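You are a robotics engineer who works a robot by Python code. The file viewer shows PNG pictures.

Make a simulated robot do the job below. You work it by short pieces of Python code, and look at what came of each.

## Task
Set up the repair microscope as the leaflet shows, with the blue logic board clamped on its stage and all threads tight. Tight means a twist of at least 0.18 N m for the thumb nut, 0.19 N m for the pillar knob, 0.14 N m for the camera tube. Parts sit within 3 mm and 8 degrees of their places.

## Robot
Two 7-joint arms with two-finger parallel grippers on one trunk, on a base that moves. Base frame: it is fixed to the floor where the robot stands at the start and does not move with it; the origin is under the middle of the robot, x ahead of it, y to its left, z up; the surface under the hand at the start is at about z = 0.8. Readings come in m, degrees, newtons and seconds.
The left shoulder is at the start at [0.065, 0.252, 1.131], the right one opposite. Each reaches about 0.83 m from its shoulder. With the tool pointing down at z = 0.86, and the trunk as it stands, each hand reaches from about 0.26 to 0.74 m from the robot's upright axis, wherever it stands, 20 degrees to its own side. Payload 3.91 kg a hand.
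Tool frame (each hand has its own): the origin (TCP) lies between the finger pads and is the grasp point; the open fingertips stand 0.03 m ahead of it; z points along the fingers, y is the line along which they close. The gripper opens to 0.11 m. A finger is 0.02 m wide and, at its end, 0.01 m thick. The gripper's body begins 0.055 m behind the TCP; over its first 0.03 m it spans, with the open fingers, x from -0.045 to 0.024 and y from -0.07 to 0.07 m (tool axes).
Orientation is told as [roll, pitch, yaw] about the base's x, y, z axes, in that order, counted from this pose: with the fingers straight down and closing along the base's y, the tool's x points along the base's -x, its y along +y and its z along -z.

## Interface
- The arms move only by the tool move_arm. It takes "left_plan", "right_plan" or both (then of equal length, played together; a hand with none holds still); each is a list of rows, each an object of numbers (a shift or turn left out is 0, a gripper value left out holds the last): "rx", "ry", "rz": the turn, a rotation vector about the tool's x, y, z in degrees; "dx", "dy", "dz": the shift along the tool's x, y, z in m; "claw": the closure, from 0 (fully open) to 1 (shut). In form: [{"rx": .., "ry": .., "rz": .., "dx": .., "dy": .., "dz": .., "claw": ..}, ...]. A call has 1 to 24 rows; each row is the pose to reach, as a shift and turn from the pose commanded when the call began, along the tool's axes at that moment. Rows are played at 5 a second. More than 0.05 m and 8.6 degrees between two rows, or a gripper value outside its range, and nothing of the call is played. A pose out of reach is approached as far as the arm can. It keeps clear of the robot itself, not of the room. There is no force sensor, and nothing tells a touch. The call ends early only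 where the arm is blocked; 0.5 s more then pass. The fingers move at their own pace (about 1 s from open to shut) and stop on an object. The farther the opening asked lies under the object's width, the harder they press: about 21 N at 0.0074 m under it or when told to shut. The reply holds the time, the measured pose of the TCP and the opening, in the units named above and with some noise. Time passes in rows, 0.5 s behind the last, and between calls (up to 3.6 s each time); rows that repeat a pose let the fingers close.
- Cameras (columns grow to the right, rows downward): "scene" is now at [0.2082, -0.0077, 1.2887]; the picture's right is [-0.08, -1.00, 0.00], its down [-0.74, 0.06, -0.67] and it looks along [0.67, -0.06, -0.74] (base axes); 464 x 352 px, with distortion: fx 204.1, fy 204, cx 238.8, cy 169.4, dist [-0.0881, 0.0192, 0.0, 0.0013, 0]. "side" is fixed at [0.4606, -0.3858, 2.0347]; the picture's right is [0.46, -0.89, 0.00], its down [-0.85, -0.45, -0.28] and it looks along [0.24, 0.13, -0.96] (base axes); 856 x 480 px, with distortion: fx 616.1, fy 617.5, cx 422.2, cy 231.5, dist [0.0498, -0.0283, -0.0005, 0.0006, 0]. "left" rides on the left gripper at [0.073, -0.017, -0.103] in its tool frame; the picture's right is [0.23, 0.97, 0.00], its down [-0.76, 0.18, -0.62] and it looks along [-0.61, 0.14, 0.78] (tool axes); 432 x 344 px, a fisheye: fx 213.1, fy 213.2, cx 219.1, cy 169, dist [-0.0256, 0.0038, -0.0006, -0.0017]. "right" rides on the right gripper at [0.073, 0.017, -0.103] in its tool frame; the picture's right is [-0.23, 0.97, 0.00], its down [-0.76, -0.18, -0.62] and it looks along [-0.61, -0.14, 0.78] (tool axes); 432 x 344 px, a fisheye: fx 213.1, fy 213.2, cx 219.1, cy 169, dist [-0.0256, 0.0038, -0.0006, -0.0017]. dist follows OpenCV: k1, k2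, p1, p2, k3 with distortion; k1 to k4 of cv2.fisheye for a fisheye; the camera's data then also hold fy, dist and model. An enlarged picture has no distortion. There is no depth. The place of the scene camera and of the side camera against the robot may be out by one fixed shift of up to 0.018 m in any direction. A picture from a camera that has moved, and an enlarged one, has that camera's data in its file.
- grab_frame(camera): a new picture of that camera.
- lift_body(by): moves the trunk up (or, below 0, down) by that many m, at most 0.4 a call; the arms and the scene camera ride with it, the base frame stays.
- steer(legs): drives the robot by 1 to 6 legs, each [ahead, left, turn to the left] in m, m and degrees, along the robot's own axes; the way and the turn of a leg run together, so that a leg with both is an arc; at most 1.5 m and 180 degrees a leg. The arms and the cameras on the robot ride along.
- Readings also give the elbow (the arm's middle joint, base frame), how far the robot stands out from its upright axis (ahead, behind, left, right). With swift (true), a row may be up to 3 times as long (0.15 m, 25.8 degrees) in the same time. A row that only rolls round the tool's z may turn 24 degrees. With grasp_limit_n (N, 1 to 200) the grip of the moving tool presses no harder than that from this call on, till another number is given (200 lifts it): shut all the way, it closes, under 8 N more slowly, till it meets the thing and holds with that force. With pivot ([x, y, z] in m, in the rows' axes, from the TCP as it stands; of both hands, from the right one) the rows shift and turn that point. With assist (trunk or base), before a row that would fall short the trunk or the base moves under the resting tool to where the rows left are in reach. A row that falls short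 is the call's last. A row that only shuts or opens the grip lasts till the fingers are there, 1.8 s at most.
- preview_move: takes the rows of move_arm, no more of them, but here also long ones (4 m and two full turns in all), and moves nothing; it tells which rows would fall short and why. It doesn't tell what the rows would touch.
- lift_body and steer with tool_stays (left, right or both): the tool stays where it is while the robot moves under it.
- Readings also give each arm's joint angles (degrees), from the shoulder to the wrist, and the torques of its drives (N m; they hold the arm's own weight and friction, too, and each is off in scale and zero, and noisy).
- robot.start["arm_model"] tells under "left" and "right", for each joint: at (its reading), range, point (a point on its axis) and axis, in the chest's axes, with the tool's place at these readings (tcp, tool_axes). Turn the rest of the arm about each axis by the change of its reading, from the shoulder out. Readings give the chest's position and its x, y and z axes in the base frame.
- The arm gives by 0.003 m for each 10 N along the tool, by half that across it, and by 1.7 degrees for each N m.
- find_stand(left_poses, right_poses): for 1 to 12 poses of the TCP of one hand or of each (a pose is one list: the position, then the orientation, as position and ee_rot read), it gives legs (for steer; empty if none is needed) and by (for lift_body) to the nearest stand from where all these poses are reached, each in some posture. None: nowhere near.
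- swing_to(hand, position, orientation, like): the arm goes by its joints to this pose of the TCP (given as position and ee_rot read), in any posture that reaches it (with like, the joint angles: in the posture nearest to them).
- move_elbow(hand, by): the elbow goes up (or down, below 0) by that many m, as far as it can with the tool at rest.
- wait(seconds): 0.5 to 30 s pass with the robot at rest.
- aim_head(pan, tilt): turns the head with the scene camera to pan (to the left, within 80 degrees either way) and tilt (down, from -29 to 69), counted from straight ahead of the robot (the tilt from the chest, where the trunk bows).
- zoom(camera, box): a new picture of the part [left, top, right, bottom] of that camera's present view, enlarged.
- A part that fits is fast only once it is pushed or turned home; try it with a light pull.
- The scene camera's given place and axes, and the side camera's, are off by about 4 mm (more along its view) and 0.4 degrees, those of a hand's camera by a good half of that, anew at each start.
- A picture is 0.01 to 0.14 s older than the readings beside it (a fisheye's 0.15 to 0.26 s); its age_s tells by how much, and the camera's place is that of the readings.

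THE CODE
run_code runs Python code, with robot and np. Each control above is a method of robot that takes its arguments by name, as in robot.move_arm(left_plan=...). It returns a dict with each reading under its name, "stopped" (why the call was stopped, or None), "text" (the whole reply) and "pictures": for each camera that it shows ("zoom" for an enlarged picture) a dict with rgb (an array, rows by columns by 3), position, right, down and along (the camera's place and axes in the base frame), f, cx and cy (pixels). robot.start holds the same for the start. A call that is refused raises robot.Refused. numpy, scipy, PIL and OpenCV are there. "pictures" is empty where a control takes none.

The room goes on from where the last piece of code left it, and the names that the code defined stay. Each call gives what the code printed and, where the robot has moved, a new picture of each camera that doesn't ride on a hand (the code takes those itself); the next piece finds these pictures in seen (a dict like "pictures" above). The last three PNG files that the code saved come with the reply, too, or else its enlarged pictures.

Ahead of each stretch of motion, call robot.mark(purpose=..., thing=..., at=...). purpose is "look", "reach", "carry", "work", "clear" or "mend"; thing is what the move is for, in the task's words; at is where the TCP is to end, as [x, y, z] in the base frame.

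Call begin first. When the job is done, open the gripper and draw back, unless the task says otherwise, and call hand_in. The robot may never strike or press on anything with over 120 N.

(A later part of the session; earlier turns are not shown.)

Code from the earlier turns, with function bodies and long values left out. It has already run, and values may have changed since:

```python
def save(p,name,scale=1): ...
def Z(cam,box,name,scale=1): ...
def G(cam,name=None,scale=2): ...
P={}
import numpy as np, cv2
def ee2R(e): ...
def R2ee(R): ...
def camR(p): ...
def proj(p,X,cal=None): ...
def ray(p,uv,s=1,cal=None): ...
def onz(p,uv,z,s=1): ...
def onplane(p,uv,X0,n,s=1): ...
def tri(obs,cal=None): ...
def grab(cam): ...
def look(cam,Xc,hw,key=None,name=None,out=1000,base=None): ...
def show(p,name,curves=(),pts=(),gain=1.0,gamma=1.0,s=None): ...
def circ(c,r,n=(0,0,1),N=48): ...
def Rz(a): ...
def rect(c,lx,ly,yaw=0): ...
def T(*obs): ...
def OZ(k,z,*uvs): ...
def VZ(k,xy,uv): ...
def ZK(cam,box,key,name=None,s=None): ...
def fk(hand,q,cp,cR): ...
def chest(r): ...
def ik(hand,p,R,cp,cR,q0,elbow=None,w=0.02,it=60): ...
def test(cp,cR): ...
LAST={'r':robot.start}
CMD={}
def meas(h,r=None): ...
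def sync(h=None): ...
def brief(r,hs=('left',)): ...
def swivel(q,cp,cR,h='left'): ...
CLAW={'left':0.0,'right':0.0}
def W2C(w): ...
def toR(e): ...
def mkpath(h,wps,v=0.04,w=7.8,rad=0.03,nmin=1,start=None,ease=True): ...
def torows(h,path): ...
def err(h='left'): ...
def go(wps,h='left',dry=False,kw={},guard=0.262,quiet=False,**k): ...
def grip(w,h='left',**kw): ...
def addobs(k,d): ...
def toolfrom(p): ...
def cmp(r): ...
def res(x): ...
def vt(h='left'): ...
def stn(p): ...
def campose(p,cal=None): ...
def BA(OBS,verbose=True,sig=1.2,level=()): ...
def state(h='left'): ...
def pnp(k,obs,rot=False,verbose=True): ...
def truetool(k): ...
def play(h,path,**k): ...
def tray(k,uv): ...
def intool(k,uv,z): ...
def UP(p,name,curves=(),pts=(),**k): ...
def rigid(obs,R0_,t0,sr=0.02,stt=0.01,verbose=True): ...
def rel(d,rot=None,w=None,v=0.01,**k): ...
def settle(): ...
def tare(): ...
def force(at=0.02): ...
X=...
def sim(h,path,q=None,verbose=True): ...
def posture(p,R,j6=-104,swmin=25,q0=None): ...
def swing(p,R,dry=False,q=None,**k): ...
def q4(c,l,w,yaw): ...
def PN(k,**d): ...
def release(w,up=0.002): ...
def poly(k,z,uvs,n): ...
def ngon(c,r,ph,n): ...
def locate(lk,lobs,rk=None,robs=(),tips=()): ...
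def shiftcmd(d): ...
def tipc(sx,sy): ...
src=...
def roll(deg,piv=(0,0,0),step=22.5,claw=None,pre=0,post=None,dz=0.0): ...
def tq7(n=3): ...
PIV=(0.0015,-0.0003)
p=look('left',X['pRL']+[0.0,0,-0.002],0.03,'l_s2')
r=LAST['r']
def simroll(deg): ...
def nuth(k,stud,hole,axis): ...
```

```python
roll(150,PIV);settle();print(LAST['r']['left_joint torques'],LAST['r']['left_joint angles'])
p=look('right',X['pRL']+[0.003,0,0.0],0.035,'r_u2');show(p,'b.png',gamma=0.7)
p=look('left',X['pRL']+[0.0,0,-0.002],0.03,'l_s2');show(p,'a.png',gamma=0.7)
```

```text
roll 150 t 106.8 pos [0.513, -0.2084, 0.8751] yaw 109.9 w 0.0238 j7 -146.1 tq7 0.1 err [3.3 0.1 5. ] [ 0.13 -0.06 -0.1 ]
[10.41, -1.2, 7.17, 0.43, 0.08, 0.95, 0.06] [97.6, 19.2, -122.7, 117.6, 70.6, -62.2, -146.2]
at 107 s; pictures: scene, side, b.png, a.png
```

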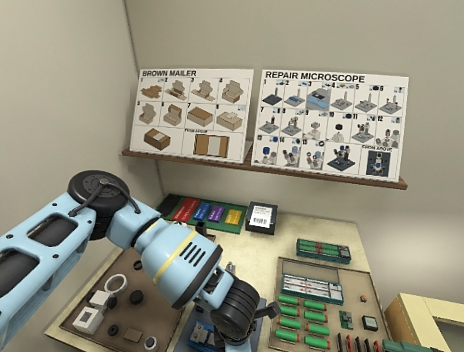

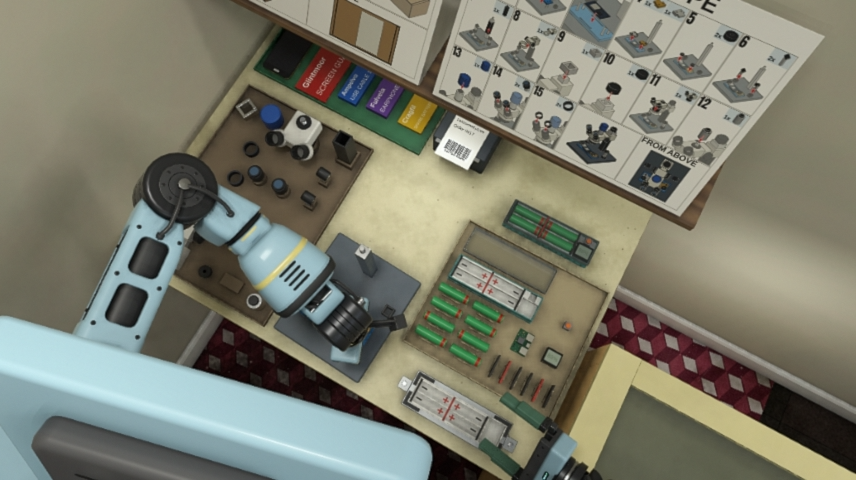

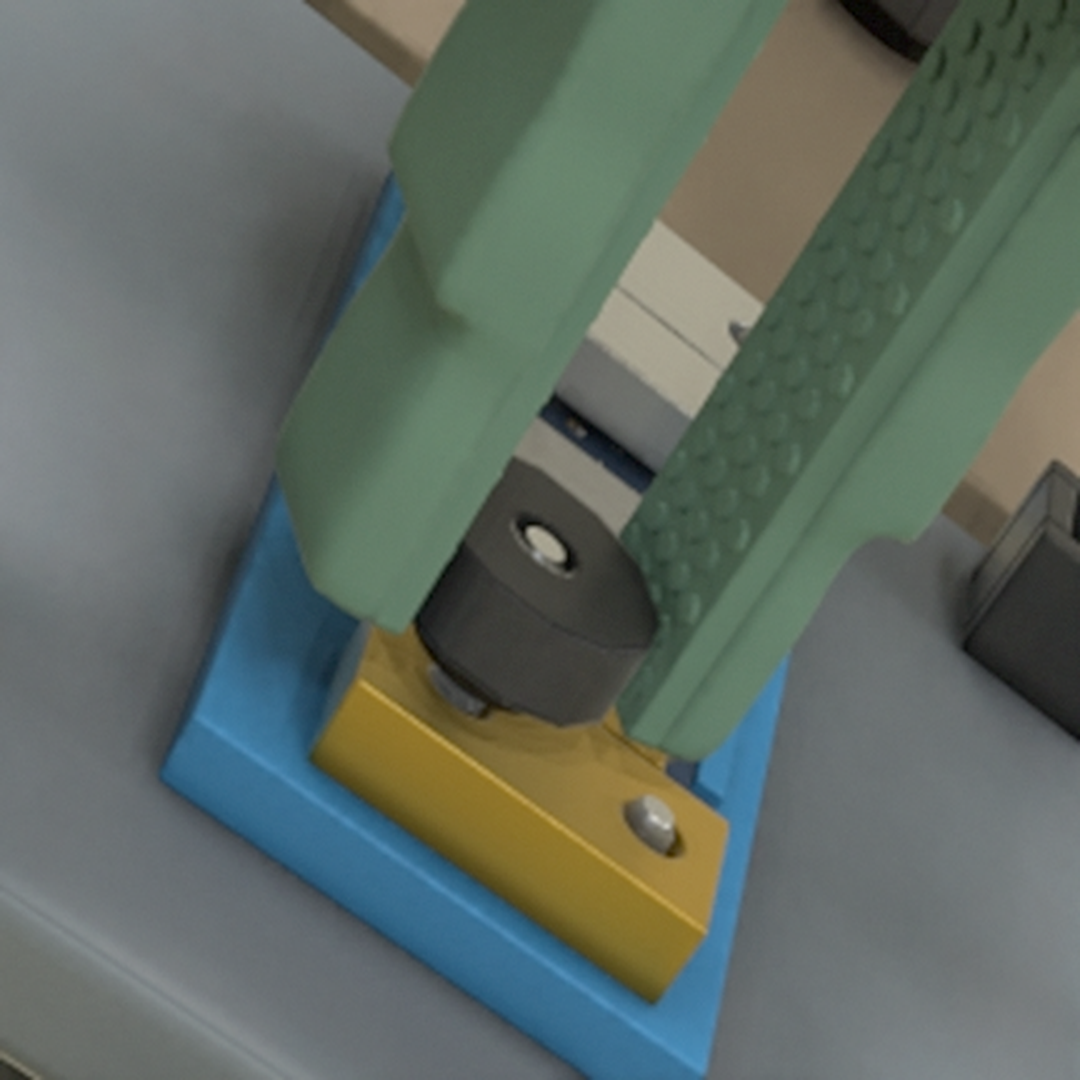

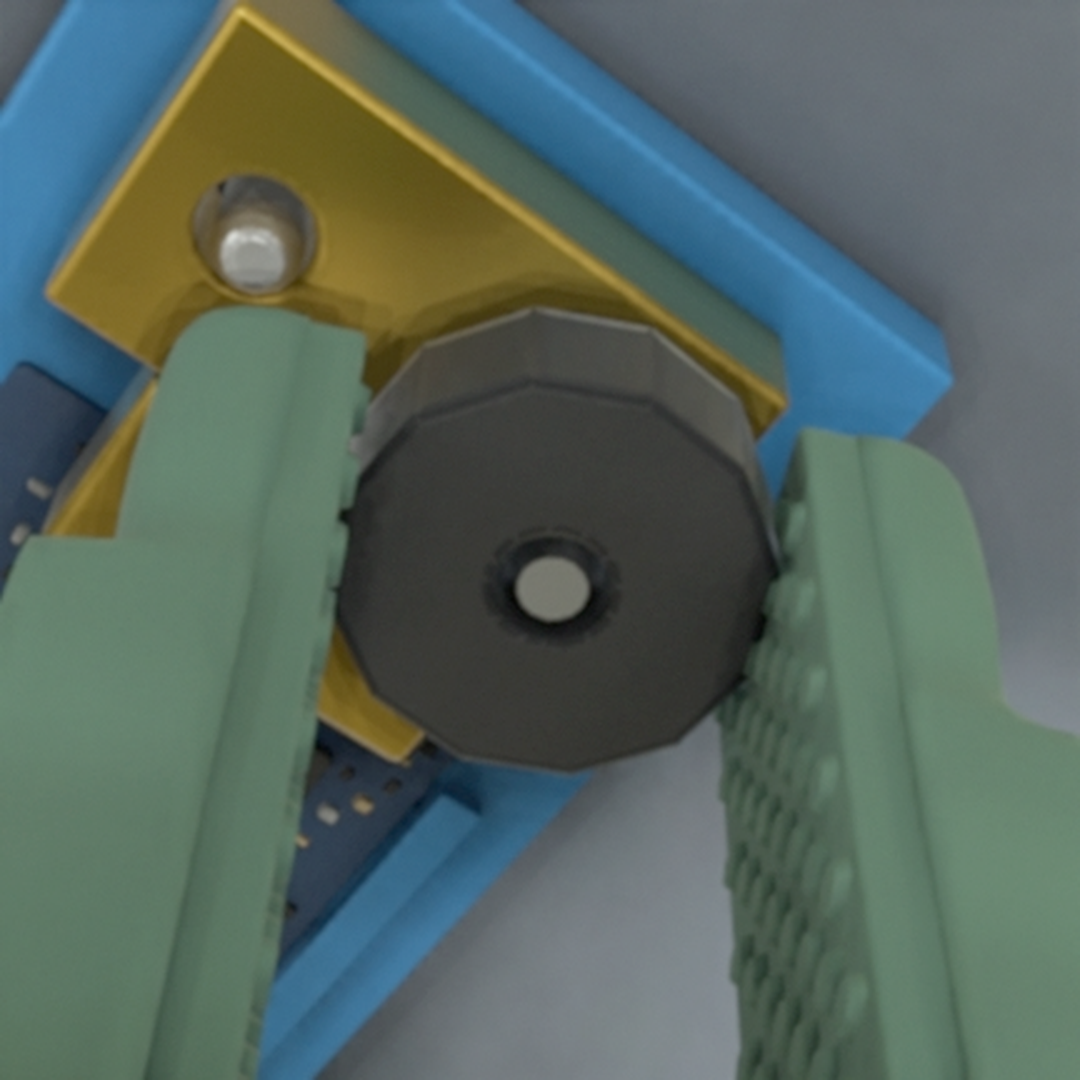

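```python
def regrip(deg,piv,w=0.034,dz=0.0):
    return roll(-deg,piv,step=23.6,claw=W2C(w),pre=1,post=1.0,dz=dz)
regrip(330,PIV,dz=-0.0005);roll(330,PIV,step=23.6);print(tq7(1))
p=look('right',X['pRL']+[0.003,0,0.0],0.035,'r_u2');show(p,'a.png',gamma=0.7)
regrip(330,PIV);roll(330,PIV,step=23.6);print(tq7(1))
p=look('right',X['pRL']+[0.003,0,0.0],0.035,'r_u3');show(p,'b.png',gamma=0.7)
```

```text
roll -330 t 111.4 pos [0.5136, -0.2076, 0.8722] yaw 80.2 w 0.0247 j7 160.6 tq7 0.07 err [3.1 0.7 1.6] [-0.05 -0.3   0.2 ]
roll 330 t 114.6 pos [0.5133, -0.2075, 0.8707] yaw 109.9 w 0.0242 j7 -145.2 tq7 0.17 err [3.6 1.  0.1] [ 0.35 -0.09 -0.1 ]
[0.1]
roll -330 t 119.3 pos [0.5131, -0.2082, 0.8723] yaw 80.0 w 0.0246 j7 160.7 tq7 0.11 err [2.6 0.1 1.7] [-0.05 -0.3   0.  ]
roll 330 t 122.6 pos [0.5125, -0.2081, 0.8722] yaw 110.0 w 0.0243 j7 -145.2 tq7 0.07 err [2.8 0.4 1.6] [ 0.22 -0.03 -0.  ]
[0.16]
at 123 s; pictures: scene, side, a.png, b.png
```

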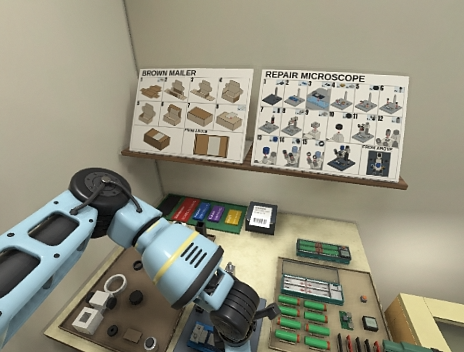

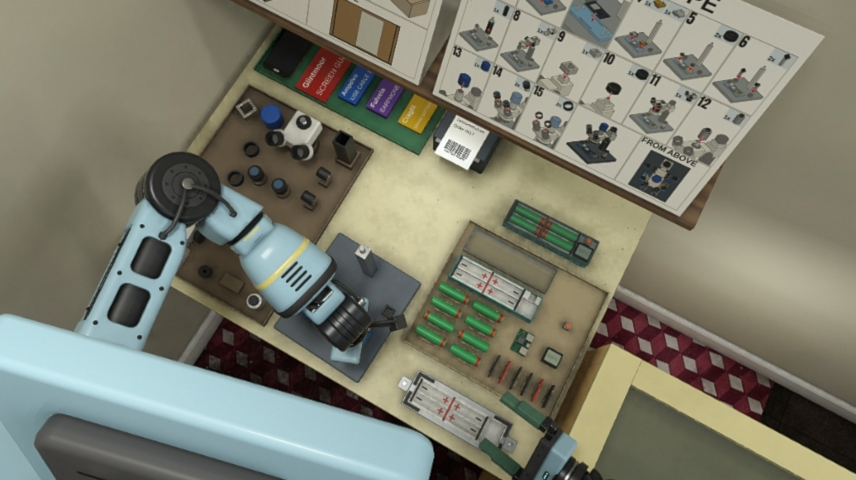

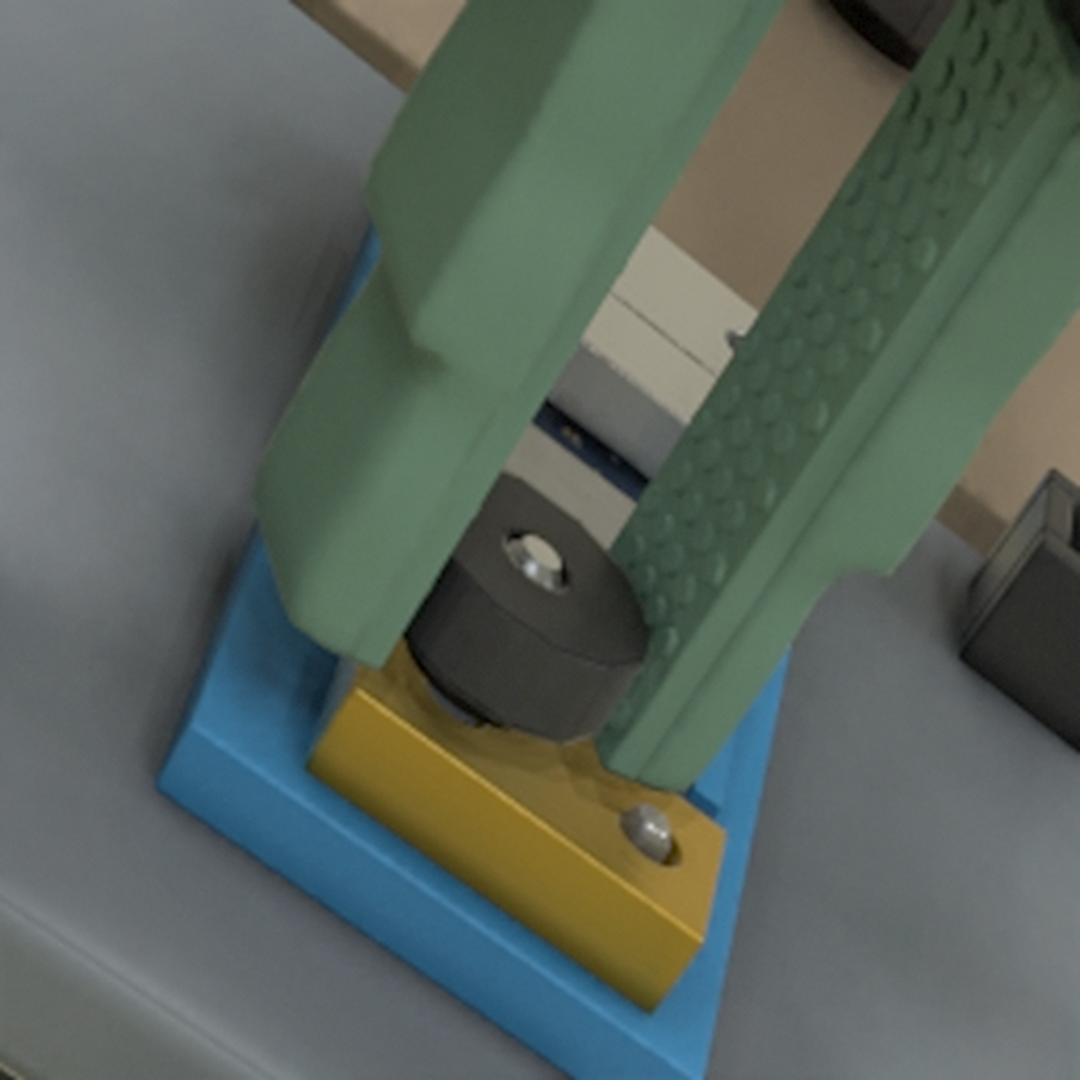

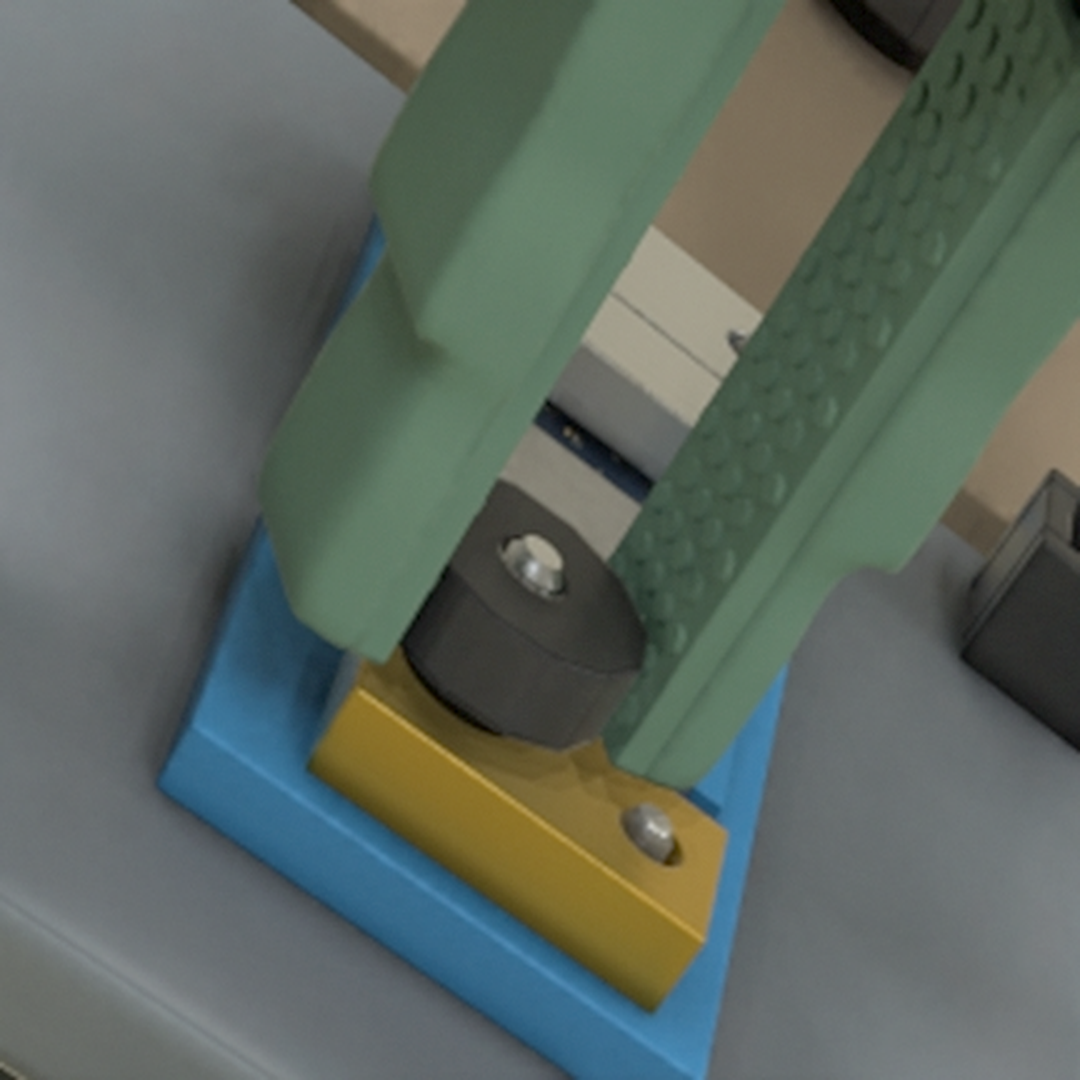

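```python
def turn_until(piv,steps,thr=0.03):
    tot=0
    for s in steps:
        r=roll(s,piv,step=23.6);tot+=s
        if r['left_joint torques'][6]<thr-0.03:
            v=tq7(2);print('tq7',v)
            if np.mean(v+[r['left_joint torques'][6]])<thr: return tot,True
    return tot,False
regrip(330,PIV)
print(turn_until(PIV,[188,47,47,48]))
p=look('right',X['pRL']+[0.003,0,0.0],0.035,'r_u3');show(p,'b.png',gamma=0.7)
```

```text
roll -330 t 127.2 pos [0.5145, -0.2085, 0.8735] yaw 80.2 w 0.0248 j7 161.1 tq7 0.04 err [ 4.  -0.2  2.9] [-0.15 -0.28  0.2 ]
roll 188 t 129.3 pos [0.5146, -0.2087, 0.873] yaw -108.3 w 0.0248 j7 -11.2 tq7 0.08 err [4.2 2.7 2.4] [ 0.41 -0.03 -0.3 ]
roll 47 t 130.2 pos [0.5129, -0.2101, 0.8713] yaw -155.1 w 0.0248 j7 -55.2 tq7 0.07 err [3.6 0.7 0.7] [ 0.27 -0.1  -0.1 ]
roll 47 t 130.9 pos [0.5129, -0.2101, 0.8712] yaw 158.0 w 0.0248 j7 -99.8 tq7 0.08 err [ 3.9 -0.5  0.6] [ 0.32 -0.02 -0.  ]
roll 48 t 131.9 pos [0.5129, -0.2099, 0.8711] yaw 110.0 w 0.0248 j7 -145.2 tq7 0.08 err [ 3.2 -1.4  0.5] [ 0.07 -0.19  0.  ]
(330, False)
at 132 s; pictures: scene, side, b.png
```

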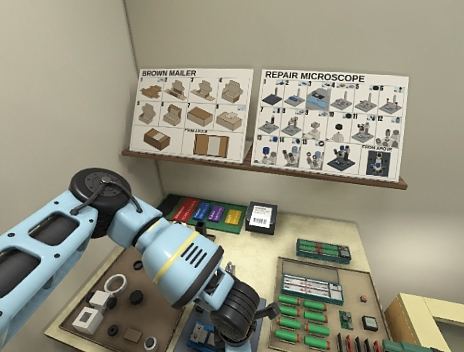

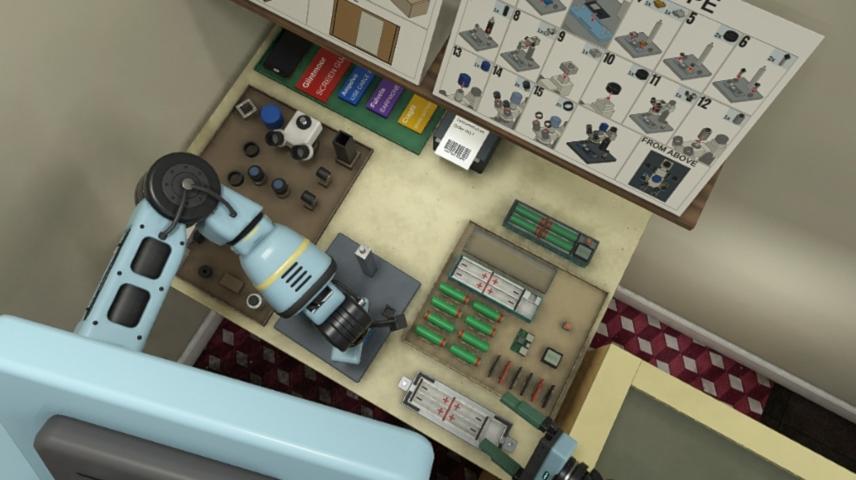

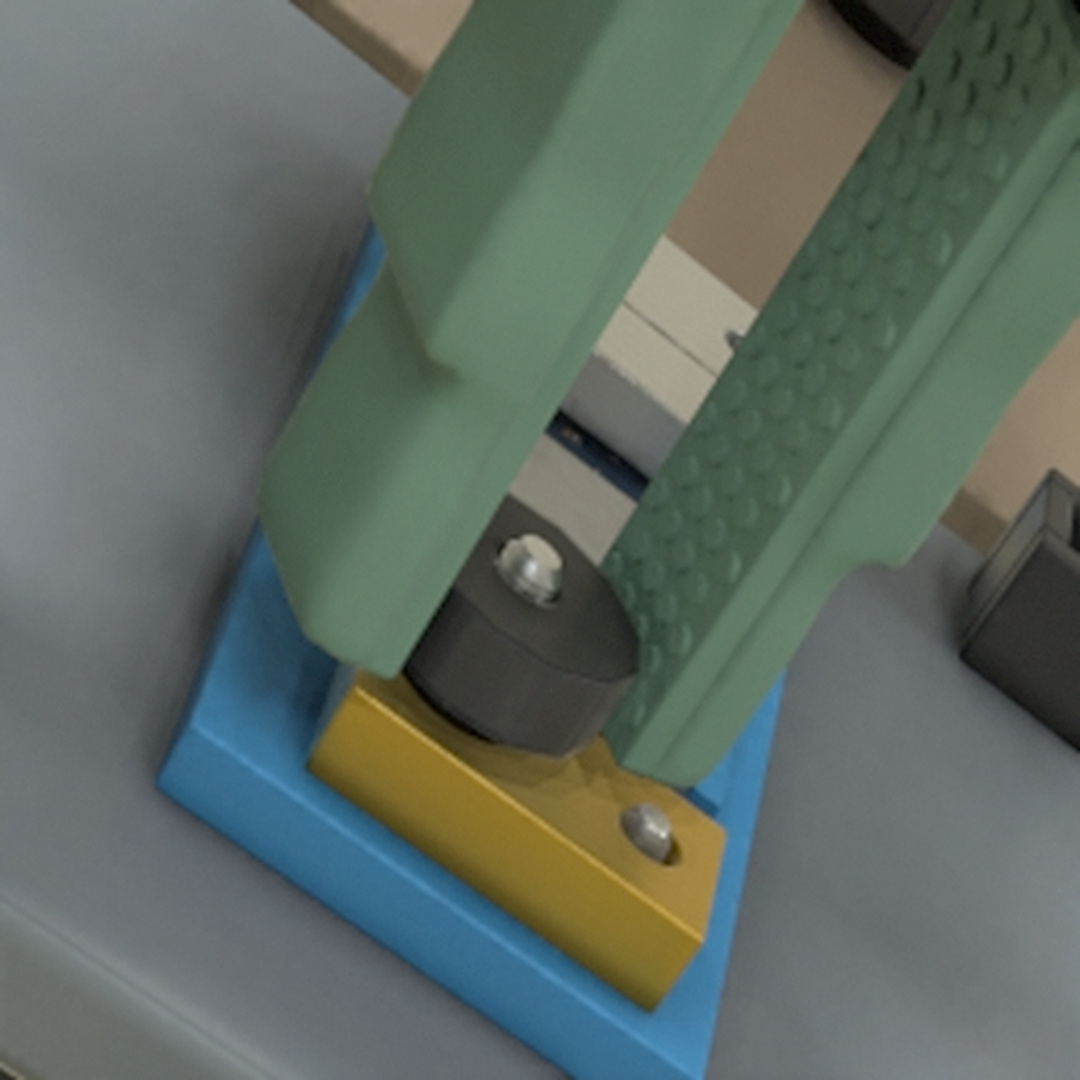

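```python
regrip(330,PIV)
print(turn_until(PIV,[23.5]*14))
p=look('right',X['pRL']+[0.003,0,0.0],0.035,'r_u3');show(p,'b.png',gamma=0.7)
p=look('left',X['pRL']+[0.0,0,-0.002],0.03,'l_s2');show(p,'a.png',gamma=0.7)
```

```text
roll -330 t 136.1 pos [0.5137, -0.2089, 0.872] yaw 80.3 w 0.025 j7 161.3 tq7 0.1 err [ 3.2 -0.6  1.4] [-0.21 -0.06  0.3 ]
roll 23.5 t 136.9 pos [0.515, -0.2078, 0.8716] yaw 56.3 w 0.025 j7 139.8 tq7 0.08 err [3.9 0.6 1. ] [-0.17  0.11 -0.2 ]
roll 23.5 t 137.5 pos [0.5154, -0.2082, 0.8715] yaw 33.1 w 0.025 j7 119.2 tq7 0.18 err [3.8 0.6 0.9] [-0.05  0.08  0.1 ]
roll 23.5 t 138.2 pos [0.515, -0.2092, 0.8713] yaw 9.3 w 0.025 j7 97.3 tq7 0.07 err [3.  0.1 0.7] [ 0.08  0.11 -0.2 ]
roll 23.5 t 138.8 pos [0.5157, -0.2088, 0.8724] yaw -14.5 w 0.025 j7 75.9 tq7 0.06 err [3.6 1.1 1.8] [ 0.1  -0.02 -0.5 ]
roll 23.5 t 139.4 pos [0.5155, -0.2104, 0.8728] yaw -37.8 w 0.025 j7 54.2 tq7 0.04 err [3.6 0.1 2.2] [ 0.32  0.26 -0.3 ]
roll 23.5 t 140.2 pos [0.5146, -0.2109, 0.8712] yaw -61.2 w 0.025 j7 33.0 tq7 -0.07 err [3.1 0.1 0.6] [ 0.18  0.1  -0.2 ]
tq7 [0.1, -0.03]
(141.0, True)
at 141 s; pictures: scene, side, b.png, a.png
```

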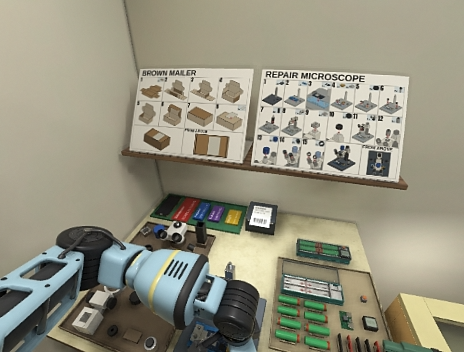

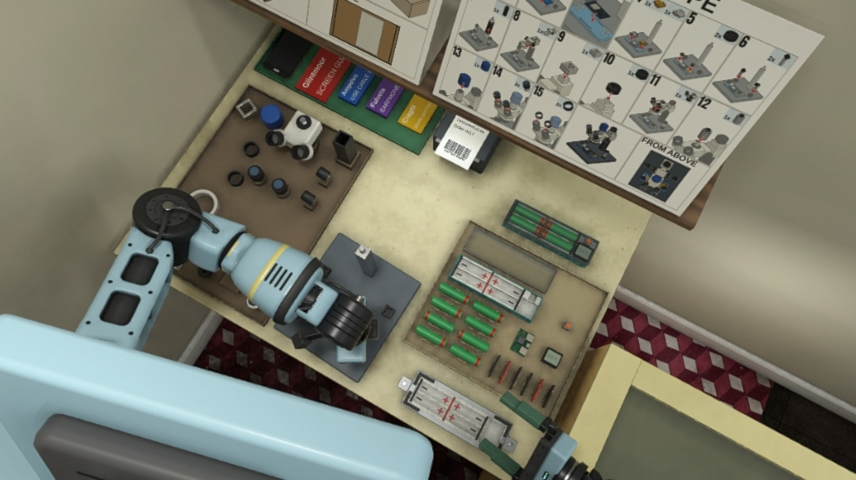

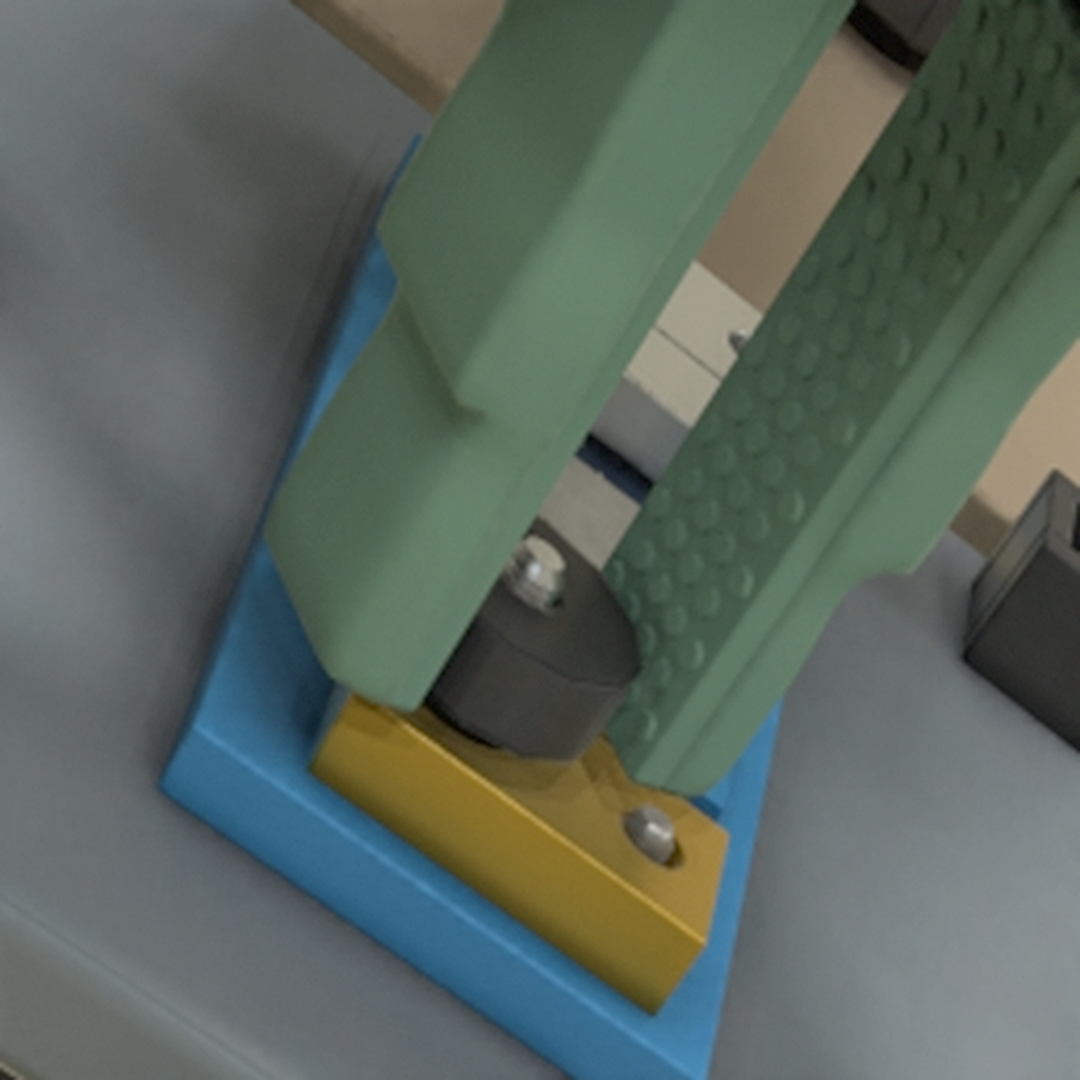

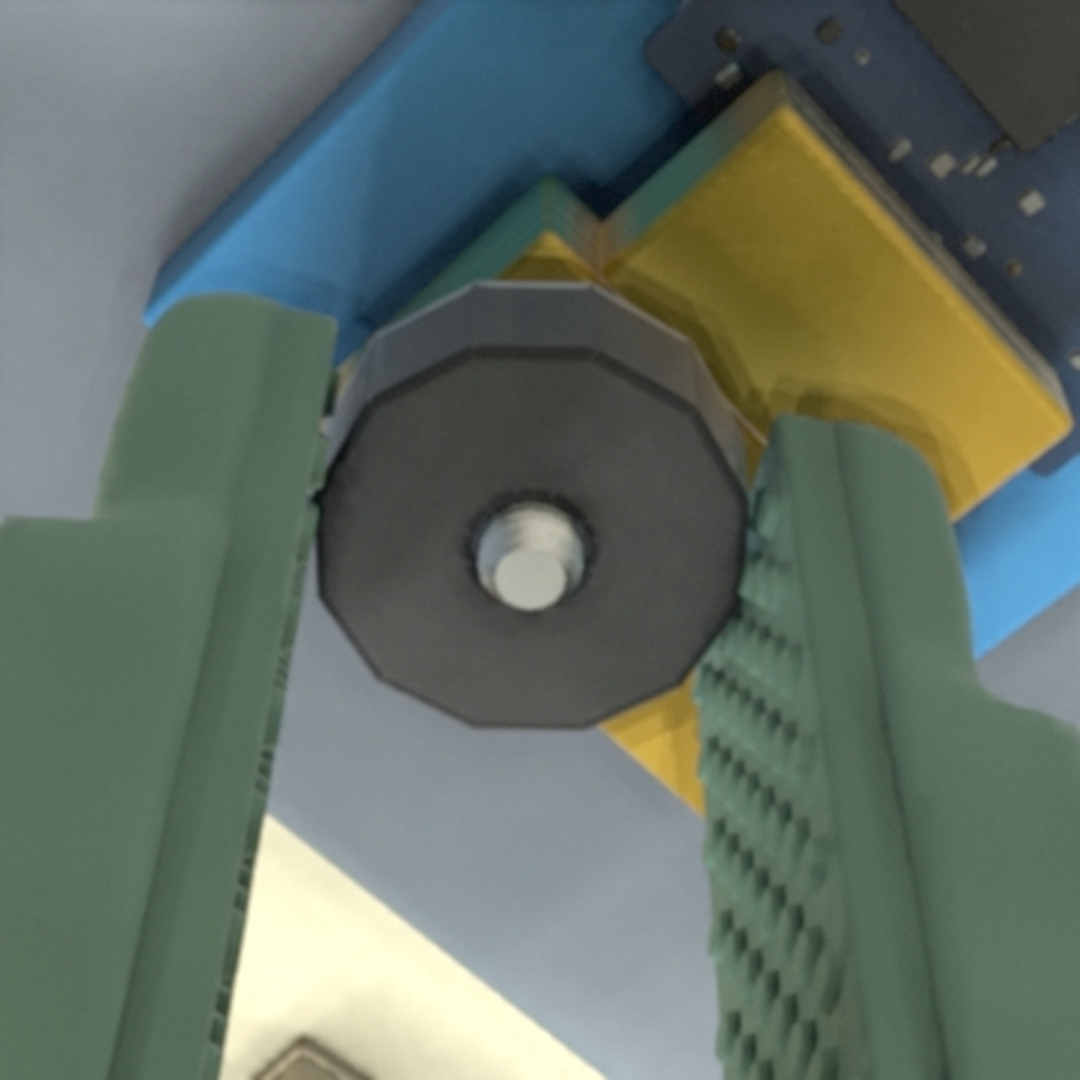

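```python
TQ0=0.10
def tighten(piv,goal=0.27,step=10,nmax=8):
    tot=0
    for i in range(nmax):
        r=roll(step,piv);tot+=step;v=[r['left_joint torques'][6]]+tq7(3);t=TQ0-np.mean(v);print('   total',tot,'twist %.3f'%t,v)
        if t>=goal: break
    return t
tighten(PIV,nmax=4)
p=look('right',X['pRL']+[0.003,0,0.0],0.035,'r_u3');show(p,'b.png',gamma=0.7)
p=look('left',X['pRL']+[0.0,0,-0.002],0.03,'l_s3');show(p,'a.png',gamma=0.7)
```

```text
roll 10 t 141.7 pos [0.5145, -0.2123, 0.8717] yaw -71.0 w 0.0247 j7 23.9 tq7 0.03 err [ 3.2 -1.1  1.1] [ 0.32  0.   -0.  ]
   total 10 twist -0.043 [0.03, 0.15, 0.2, 0.19]
roll 10 t 143.8 pos [0.514, -0.2126, 0.8719] yaw -80.6 w 0.024 j7 14.8 tq7 -0.13 err [ 2.9 -1.3  1.3] [-0.07 -0.21  0.4 ]
   total 20 twist 0.050 [-0.13, 0.06, 0.17, 0.1]
roll 10 t 146.4 pos [0.5143, -0.2136, 0.8723] yaw -90.6 w 0.024 j7 5.4 tq7 -0.13 err [ 3.5 -2.2  1.7] [-0.2 -0.1  0.4]
   total 30 twist 0.120 [-0.13, 0.03, 0.08, -0.06]
roll 10 t 148.5 pos [0.5134, -0.2123, 0.8713] yaw -100.3 w 0.0241 j7 -4.1 tq7 -0.3 err [ 2.8 -0.9  0.7] [-0.26  0.25  0.7 ]
   total 40 twist 0.210 [-0.3, -0.14, -0.03, 0.03]
at 150 s; pictures: scene, side, b.png, a.png
```

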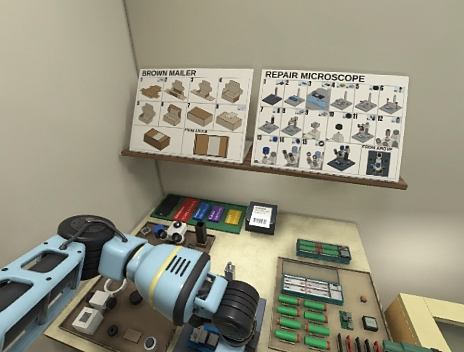

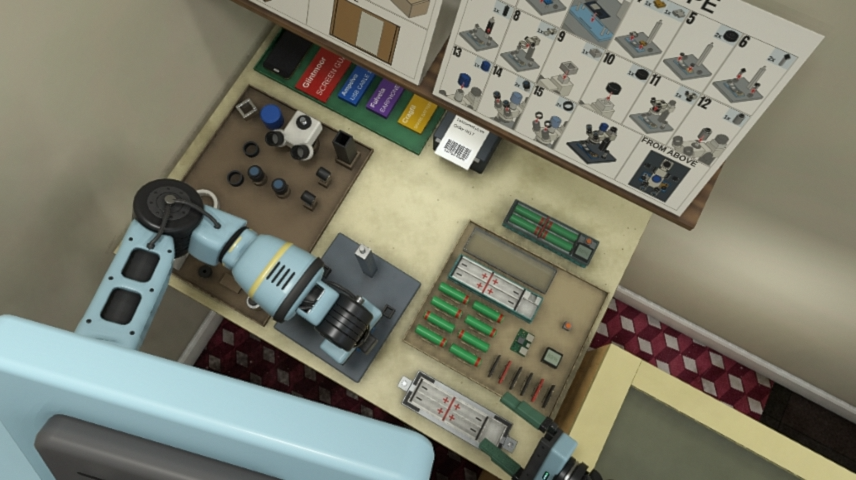

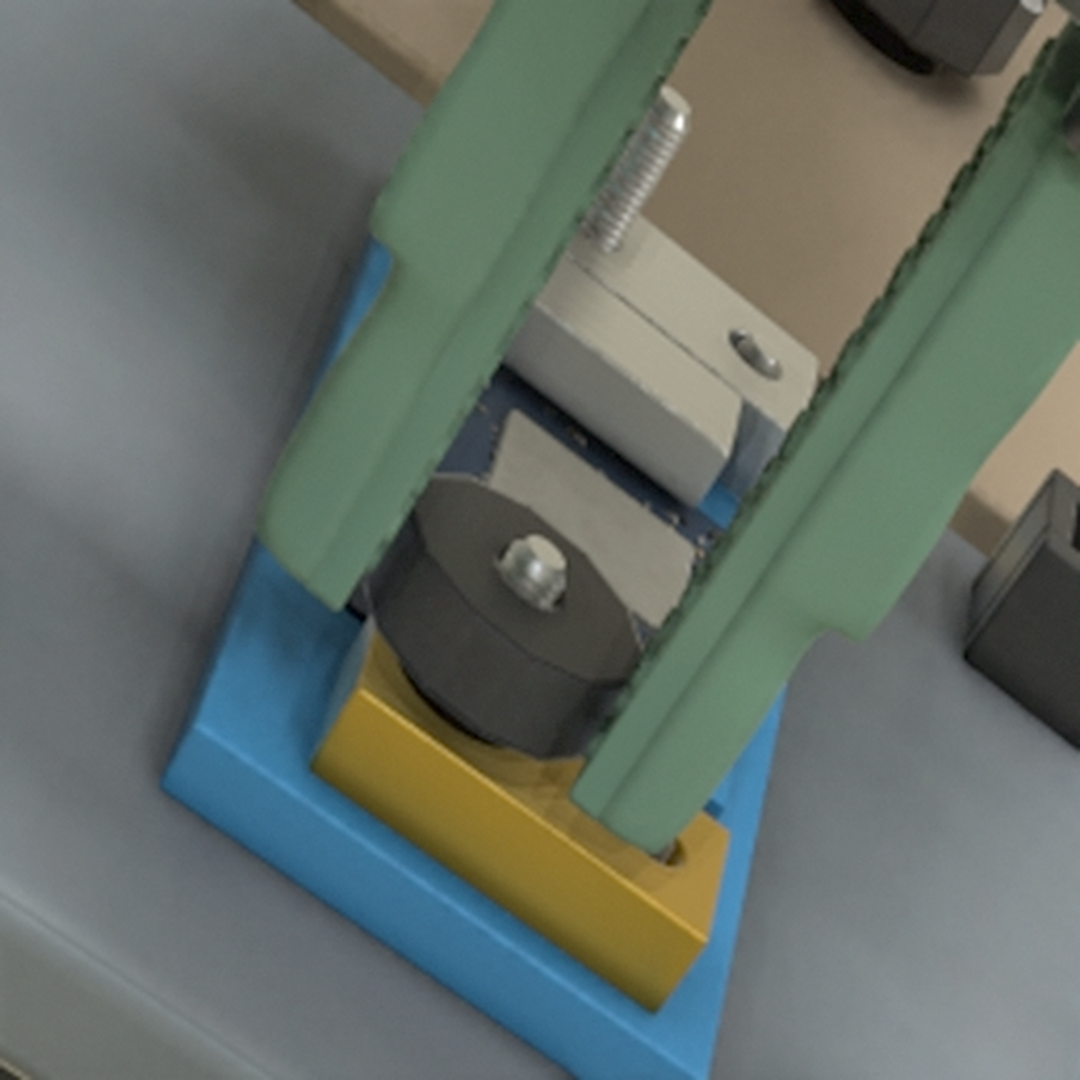

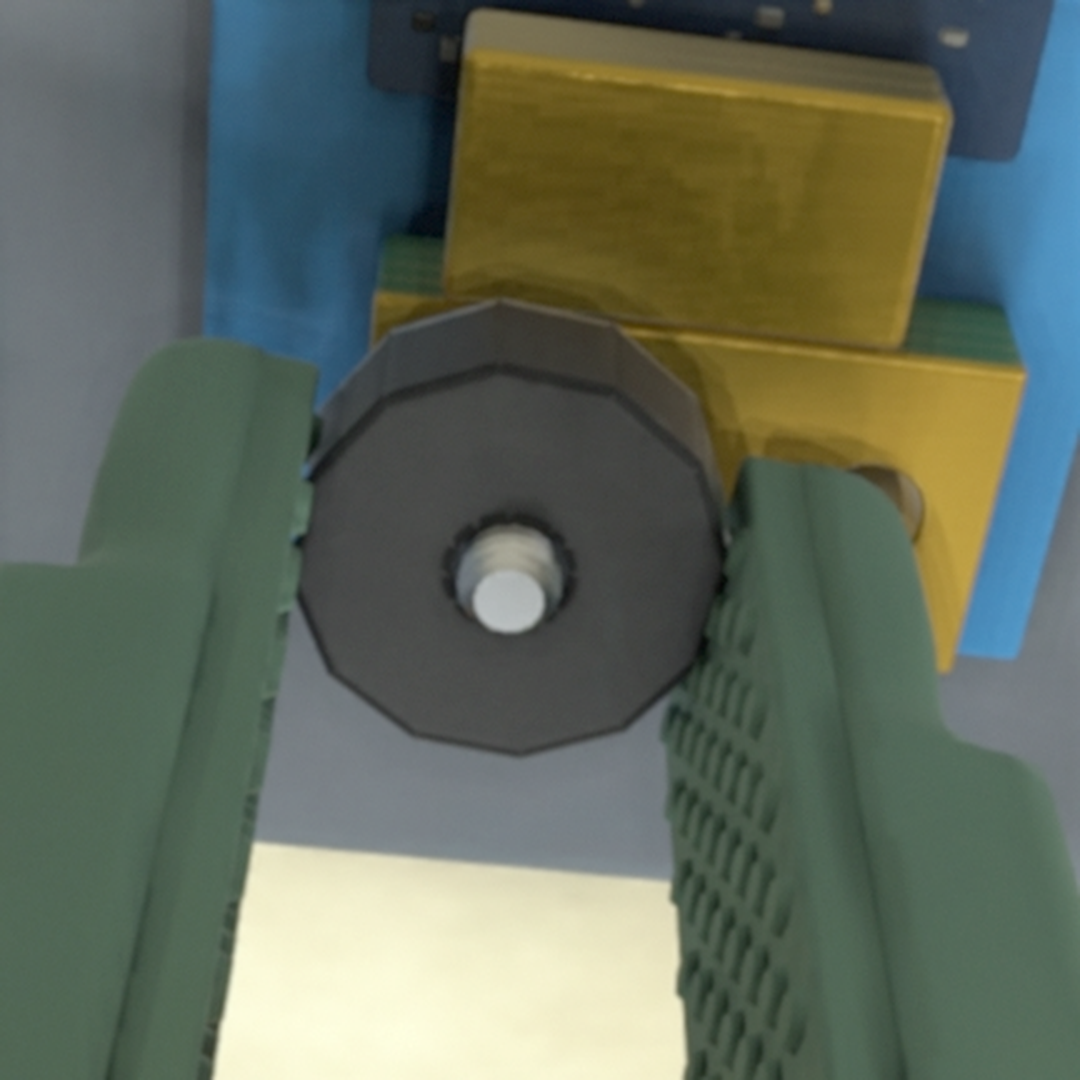

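```python
import os
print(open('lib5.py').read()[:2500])
print(sorted(os.listdir('pics'))[-10:])
print({k:np.round(v,4).tolist() for k,v in X.items()})
print(list(P.keys()))
p=grab('side');show(p,'a.png',s=1.5)
look('left',X['pRL']-[0,0,0.008],0.03,'t1','b.png')
look('right',X['pRL']-[0,0,0.008],0.04,'t2','c.png')
```

```text
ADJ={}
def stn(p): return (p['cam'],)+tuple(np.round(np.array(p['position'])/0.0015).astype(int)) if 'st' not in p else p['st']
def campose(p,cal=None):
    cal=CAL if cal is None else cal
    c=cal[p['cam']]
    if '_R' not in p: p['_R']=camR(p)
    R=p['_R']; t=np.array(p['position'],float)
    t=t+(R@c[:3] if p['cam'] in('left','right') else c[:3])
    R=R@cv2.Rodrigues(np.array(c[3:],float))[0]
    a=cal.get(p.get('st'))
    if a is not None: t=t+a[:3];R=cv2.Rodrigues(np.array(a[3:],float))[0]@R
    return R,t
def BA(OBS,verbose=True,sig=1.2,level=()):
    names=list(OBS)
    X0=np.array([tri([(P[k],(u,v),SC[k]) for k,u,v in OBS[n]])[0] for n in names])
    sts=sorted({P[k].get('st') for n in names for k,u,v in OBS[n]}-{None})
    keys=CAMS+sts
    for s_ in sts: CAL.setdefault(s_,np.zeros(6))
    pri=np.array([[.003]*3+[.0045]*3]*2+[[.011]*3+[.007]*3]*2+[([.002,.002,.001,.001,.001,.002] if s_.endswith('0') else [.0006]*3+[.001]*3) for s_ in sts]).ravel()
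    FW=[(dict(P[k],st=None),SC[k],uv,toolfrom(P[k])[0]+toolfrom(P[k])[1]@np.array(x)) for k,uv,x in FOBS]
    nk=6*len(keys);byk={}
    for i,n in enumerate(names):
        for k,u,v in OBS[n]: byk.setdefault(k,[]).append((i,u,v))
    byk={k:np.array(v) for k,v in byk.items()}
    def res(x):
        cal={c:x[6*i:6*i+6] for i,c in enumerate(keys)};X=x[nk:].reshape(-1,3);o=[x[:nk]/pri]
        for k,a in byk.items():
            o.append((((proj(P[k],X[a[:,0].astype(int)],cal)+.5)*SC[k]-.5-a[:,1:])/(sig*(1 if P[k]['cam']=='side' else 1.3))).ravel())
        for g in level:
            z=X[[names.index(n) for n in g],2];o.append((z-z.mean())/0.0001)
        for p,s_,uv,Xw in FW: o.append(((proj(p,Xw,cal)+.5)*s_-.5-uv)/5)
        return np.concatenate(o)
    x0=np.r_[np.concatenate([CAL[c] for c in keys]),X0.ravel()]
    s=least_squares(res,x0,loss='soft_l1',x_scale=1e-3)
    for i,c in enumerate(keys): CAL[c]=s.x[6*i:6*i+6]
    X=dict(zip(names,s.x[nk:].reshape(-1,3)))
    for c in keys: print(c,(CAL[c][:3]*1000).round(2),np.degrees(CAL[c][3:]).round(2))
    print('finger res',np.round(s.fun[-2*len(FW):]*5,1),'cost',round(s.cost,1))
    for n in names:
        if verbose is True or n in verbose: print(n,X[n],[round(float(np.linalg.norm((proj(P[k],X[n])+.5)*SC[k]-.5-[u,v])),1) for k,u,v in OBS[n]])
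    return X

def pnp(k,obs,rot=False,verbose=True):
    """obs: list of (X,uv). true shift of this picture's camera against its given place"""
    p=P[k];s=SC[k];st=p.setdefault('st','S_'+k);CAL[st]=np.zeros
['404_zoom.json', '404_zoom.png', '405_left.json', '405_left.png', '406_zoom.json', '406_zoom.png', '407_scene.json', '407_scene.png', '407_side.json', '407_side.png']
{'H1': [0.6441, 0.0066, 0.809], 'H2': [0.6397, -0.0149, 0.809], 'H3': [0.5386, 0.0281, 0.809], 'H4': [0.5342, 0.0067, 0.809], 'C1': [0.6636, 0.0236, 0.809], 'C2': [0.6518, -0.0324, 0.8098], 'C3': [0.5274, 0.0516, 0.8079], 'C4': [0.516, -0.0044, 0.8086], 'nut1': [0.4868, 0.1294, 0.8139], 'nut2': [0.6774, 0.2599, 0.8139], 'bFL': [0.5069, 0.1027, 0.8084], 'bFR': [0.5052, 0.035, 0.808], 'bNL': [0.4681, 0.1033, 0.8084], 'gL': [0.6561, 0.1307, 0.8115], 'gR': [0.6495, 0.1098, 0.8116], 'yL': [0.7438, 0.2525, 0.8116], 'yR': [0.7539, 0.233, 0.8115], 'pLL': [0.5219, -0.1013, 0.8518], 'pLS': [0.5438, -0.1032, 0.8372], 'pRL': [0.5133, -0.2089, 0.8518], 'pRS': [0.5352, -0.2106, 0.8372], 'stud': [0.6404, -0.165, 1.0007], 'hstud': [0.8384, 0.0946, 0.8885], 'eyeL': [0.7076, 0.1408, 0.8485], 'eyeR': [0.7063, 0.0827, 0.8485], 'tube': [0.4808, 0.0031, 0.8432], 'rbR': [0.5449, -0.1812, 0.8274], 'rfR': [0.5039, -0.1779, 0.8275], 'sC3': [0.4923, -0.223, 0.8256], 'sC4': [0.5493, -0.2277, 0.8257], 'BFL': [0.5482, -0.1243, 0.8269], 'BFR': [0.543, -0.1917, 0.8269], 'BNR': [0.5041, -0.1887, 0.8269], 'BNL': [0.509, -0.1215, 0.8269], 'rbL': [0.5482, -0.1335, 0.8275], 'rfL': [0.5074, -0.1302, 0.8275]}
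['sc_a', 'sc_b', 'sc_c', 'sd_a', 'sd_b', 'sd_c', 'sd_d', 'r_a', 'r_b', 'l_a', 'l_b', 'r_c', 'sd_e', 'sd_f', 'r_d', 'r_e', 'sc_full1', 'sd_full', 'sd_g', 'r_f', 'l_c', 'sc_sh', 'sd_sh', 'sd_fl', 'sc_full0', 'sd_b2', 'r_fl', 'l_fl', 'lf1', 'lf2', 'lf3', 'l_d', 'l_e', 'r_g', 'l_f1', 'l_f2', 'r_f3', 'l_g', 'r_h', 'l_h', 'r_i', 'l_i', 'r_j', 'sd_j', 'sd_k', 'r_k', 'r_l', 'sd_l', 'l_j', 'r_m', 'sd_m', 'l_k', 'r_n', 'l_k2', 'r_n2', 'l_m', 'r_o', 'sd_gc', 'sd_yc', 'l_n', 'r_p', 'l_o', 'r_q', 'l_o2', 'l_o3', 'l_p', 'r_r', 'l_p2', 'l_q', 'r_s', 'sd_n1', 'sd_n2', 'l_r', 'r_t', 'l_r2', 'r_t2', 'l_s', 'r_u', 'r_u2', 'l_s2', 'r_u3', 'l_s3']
at 150 s; pictures: a.png, b.png, c.png
```

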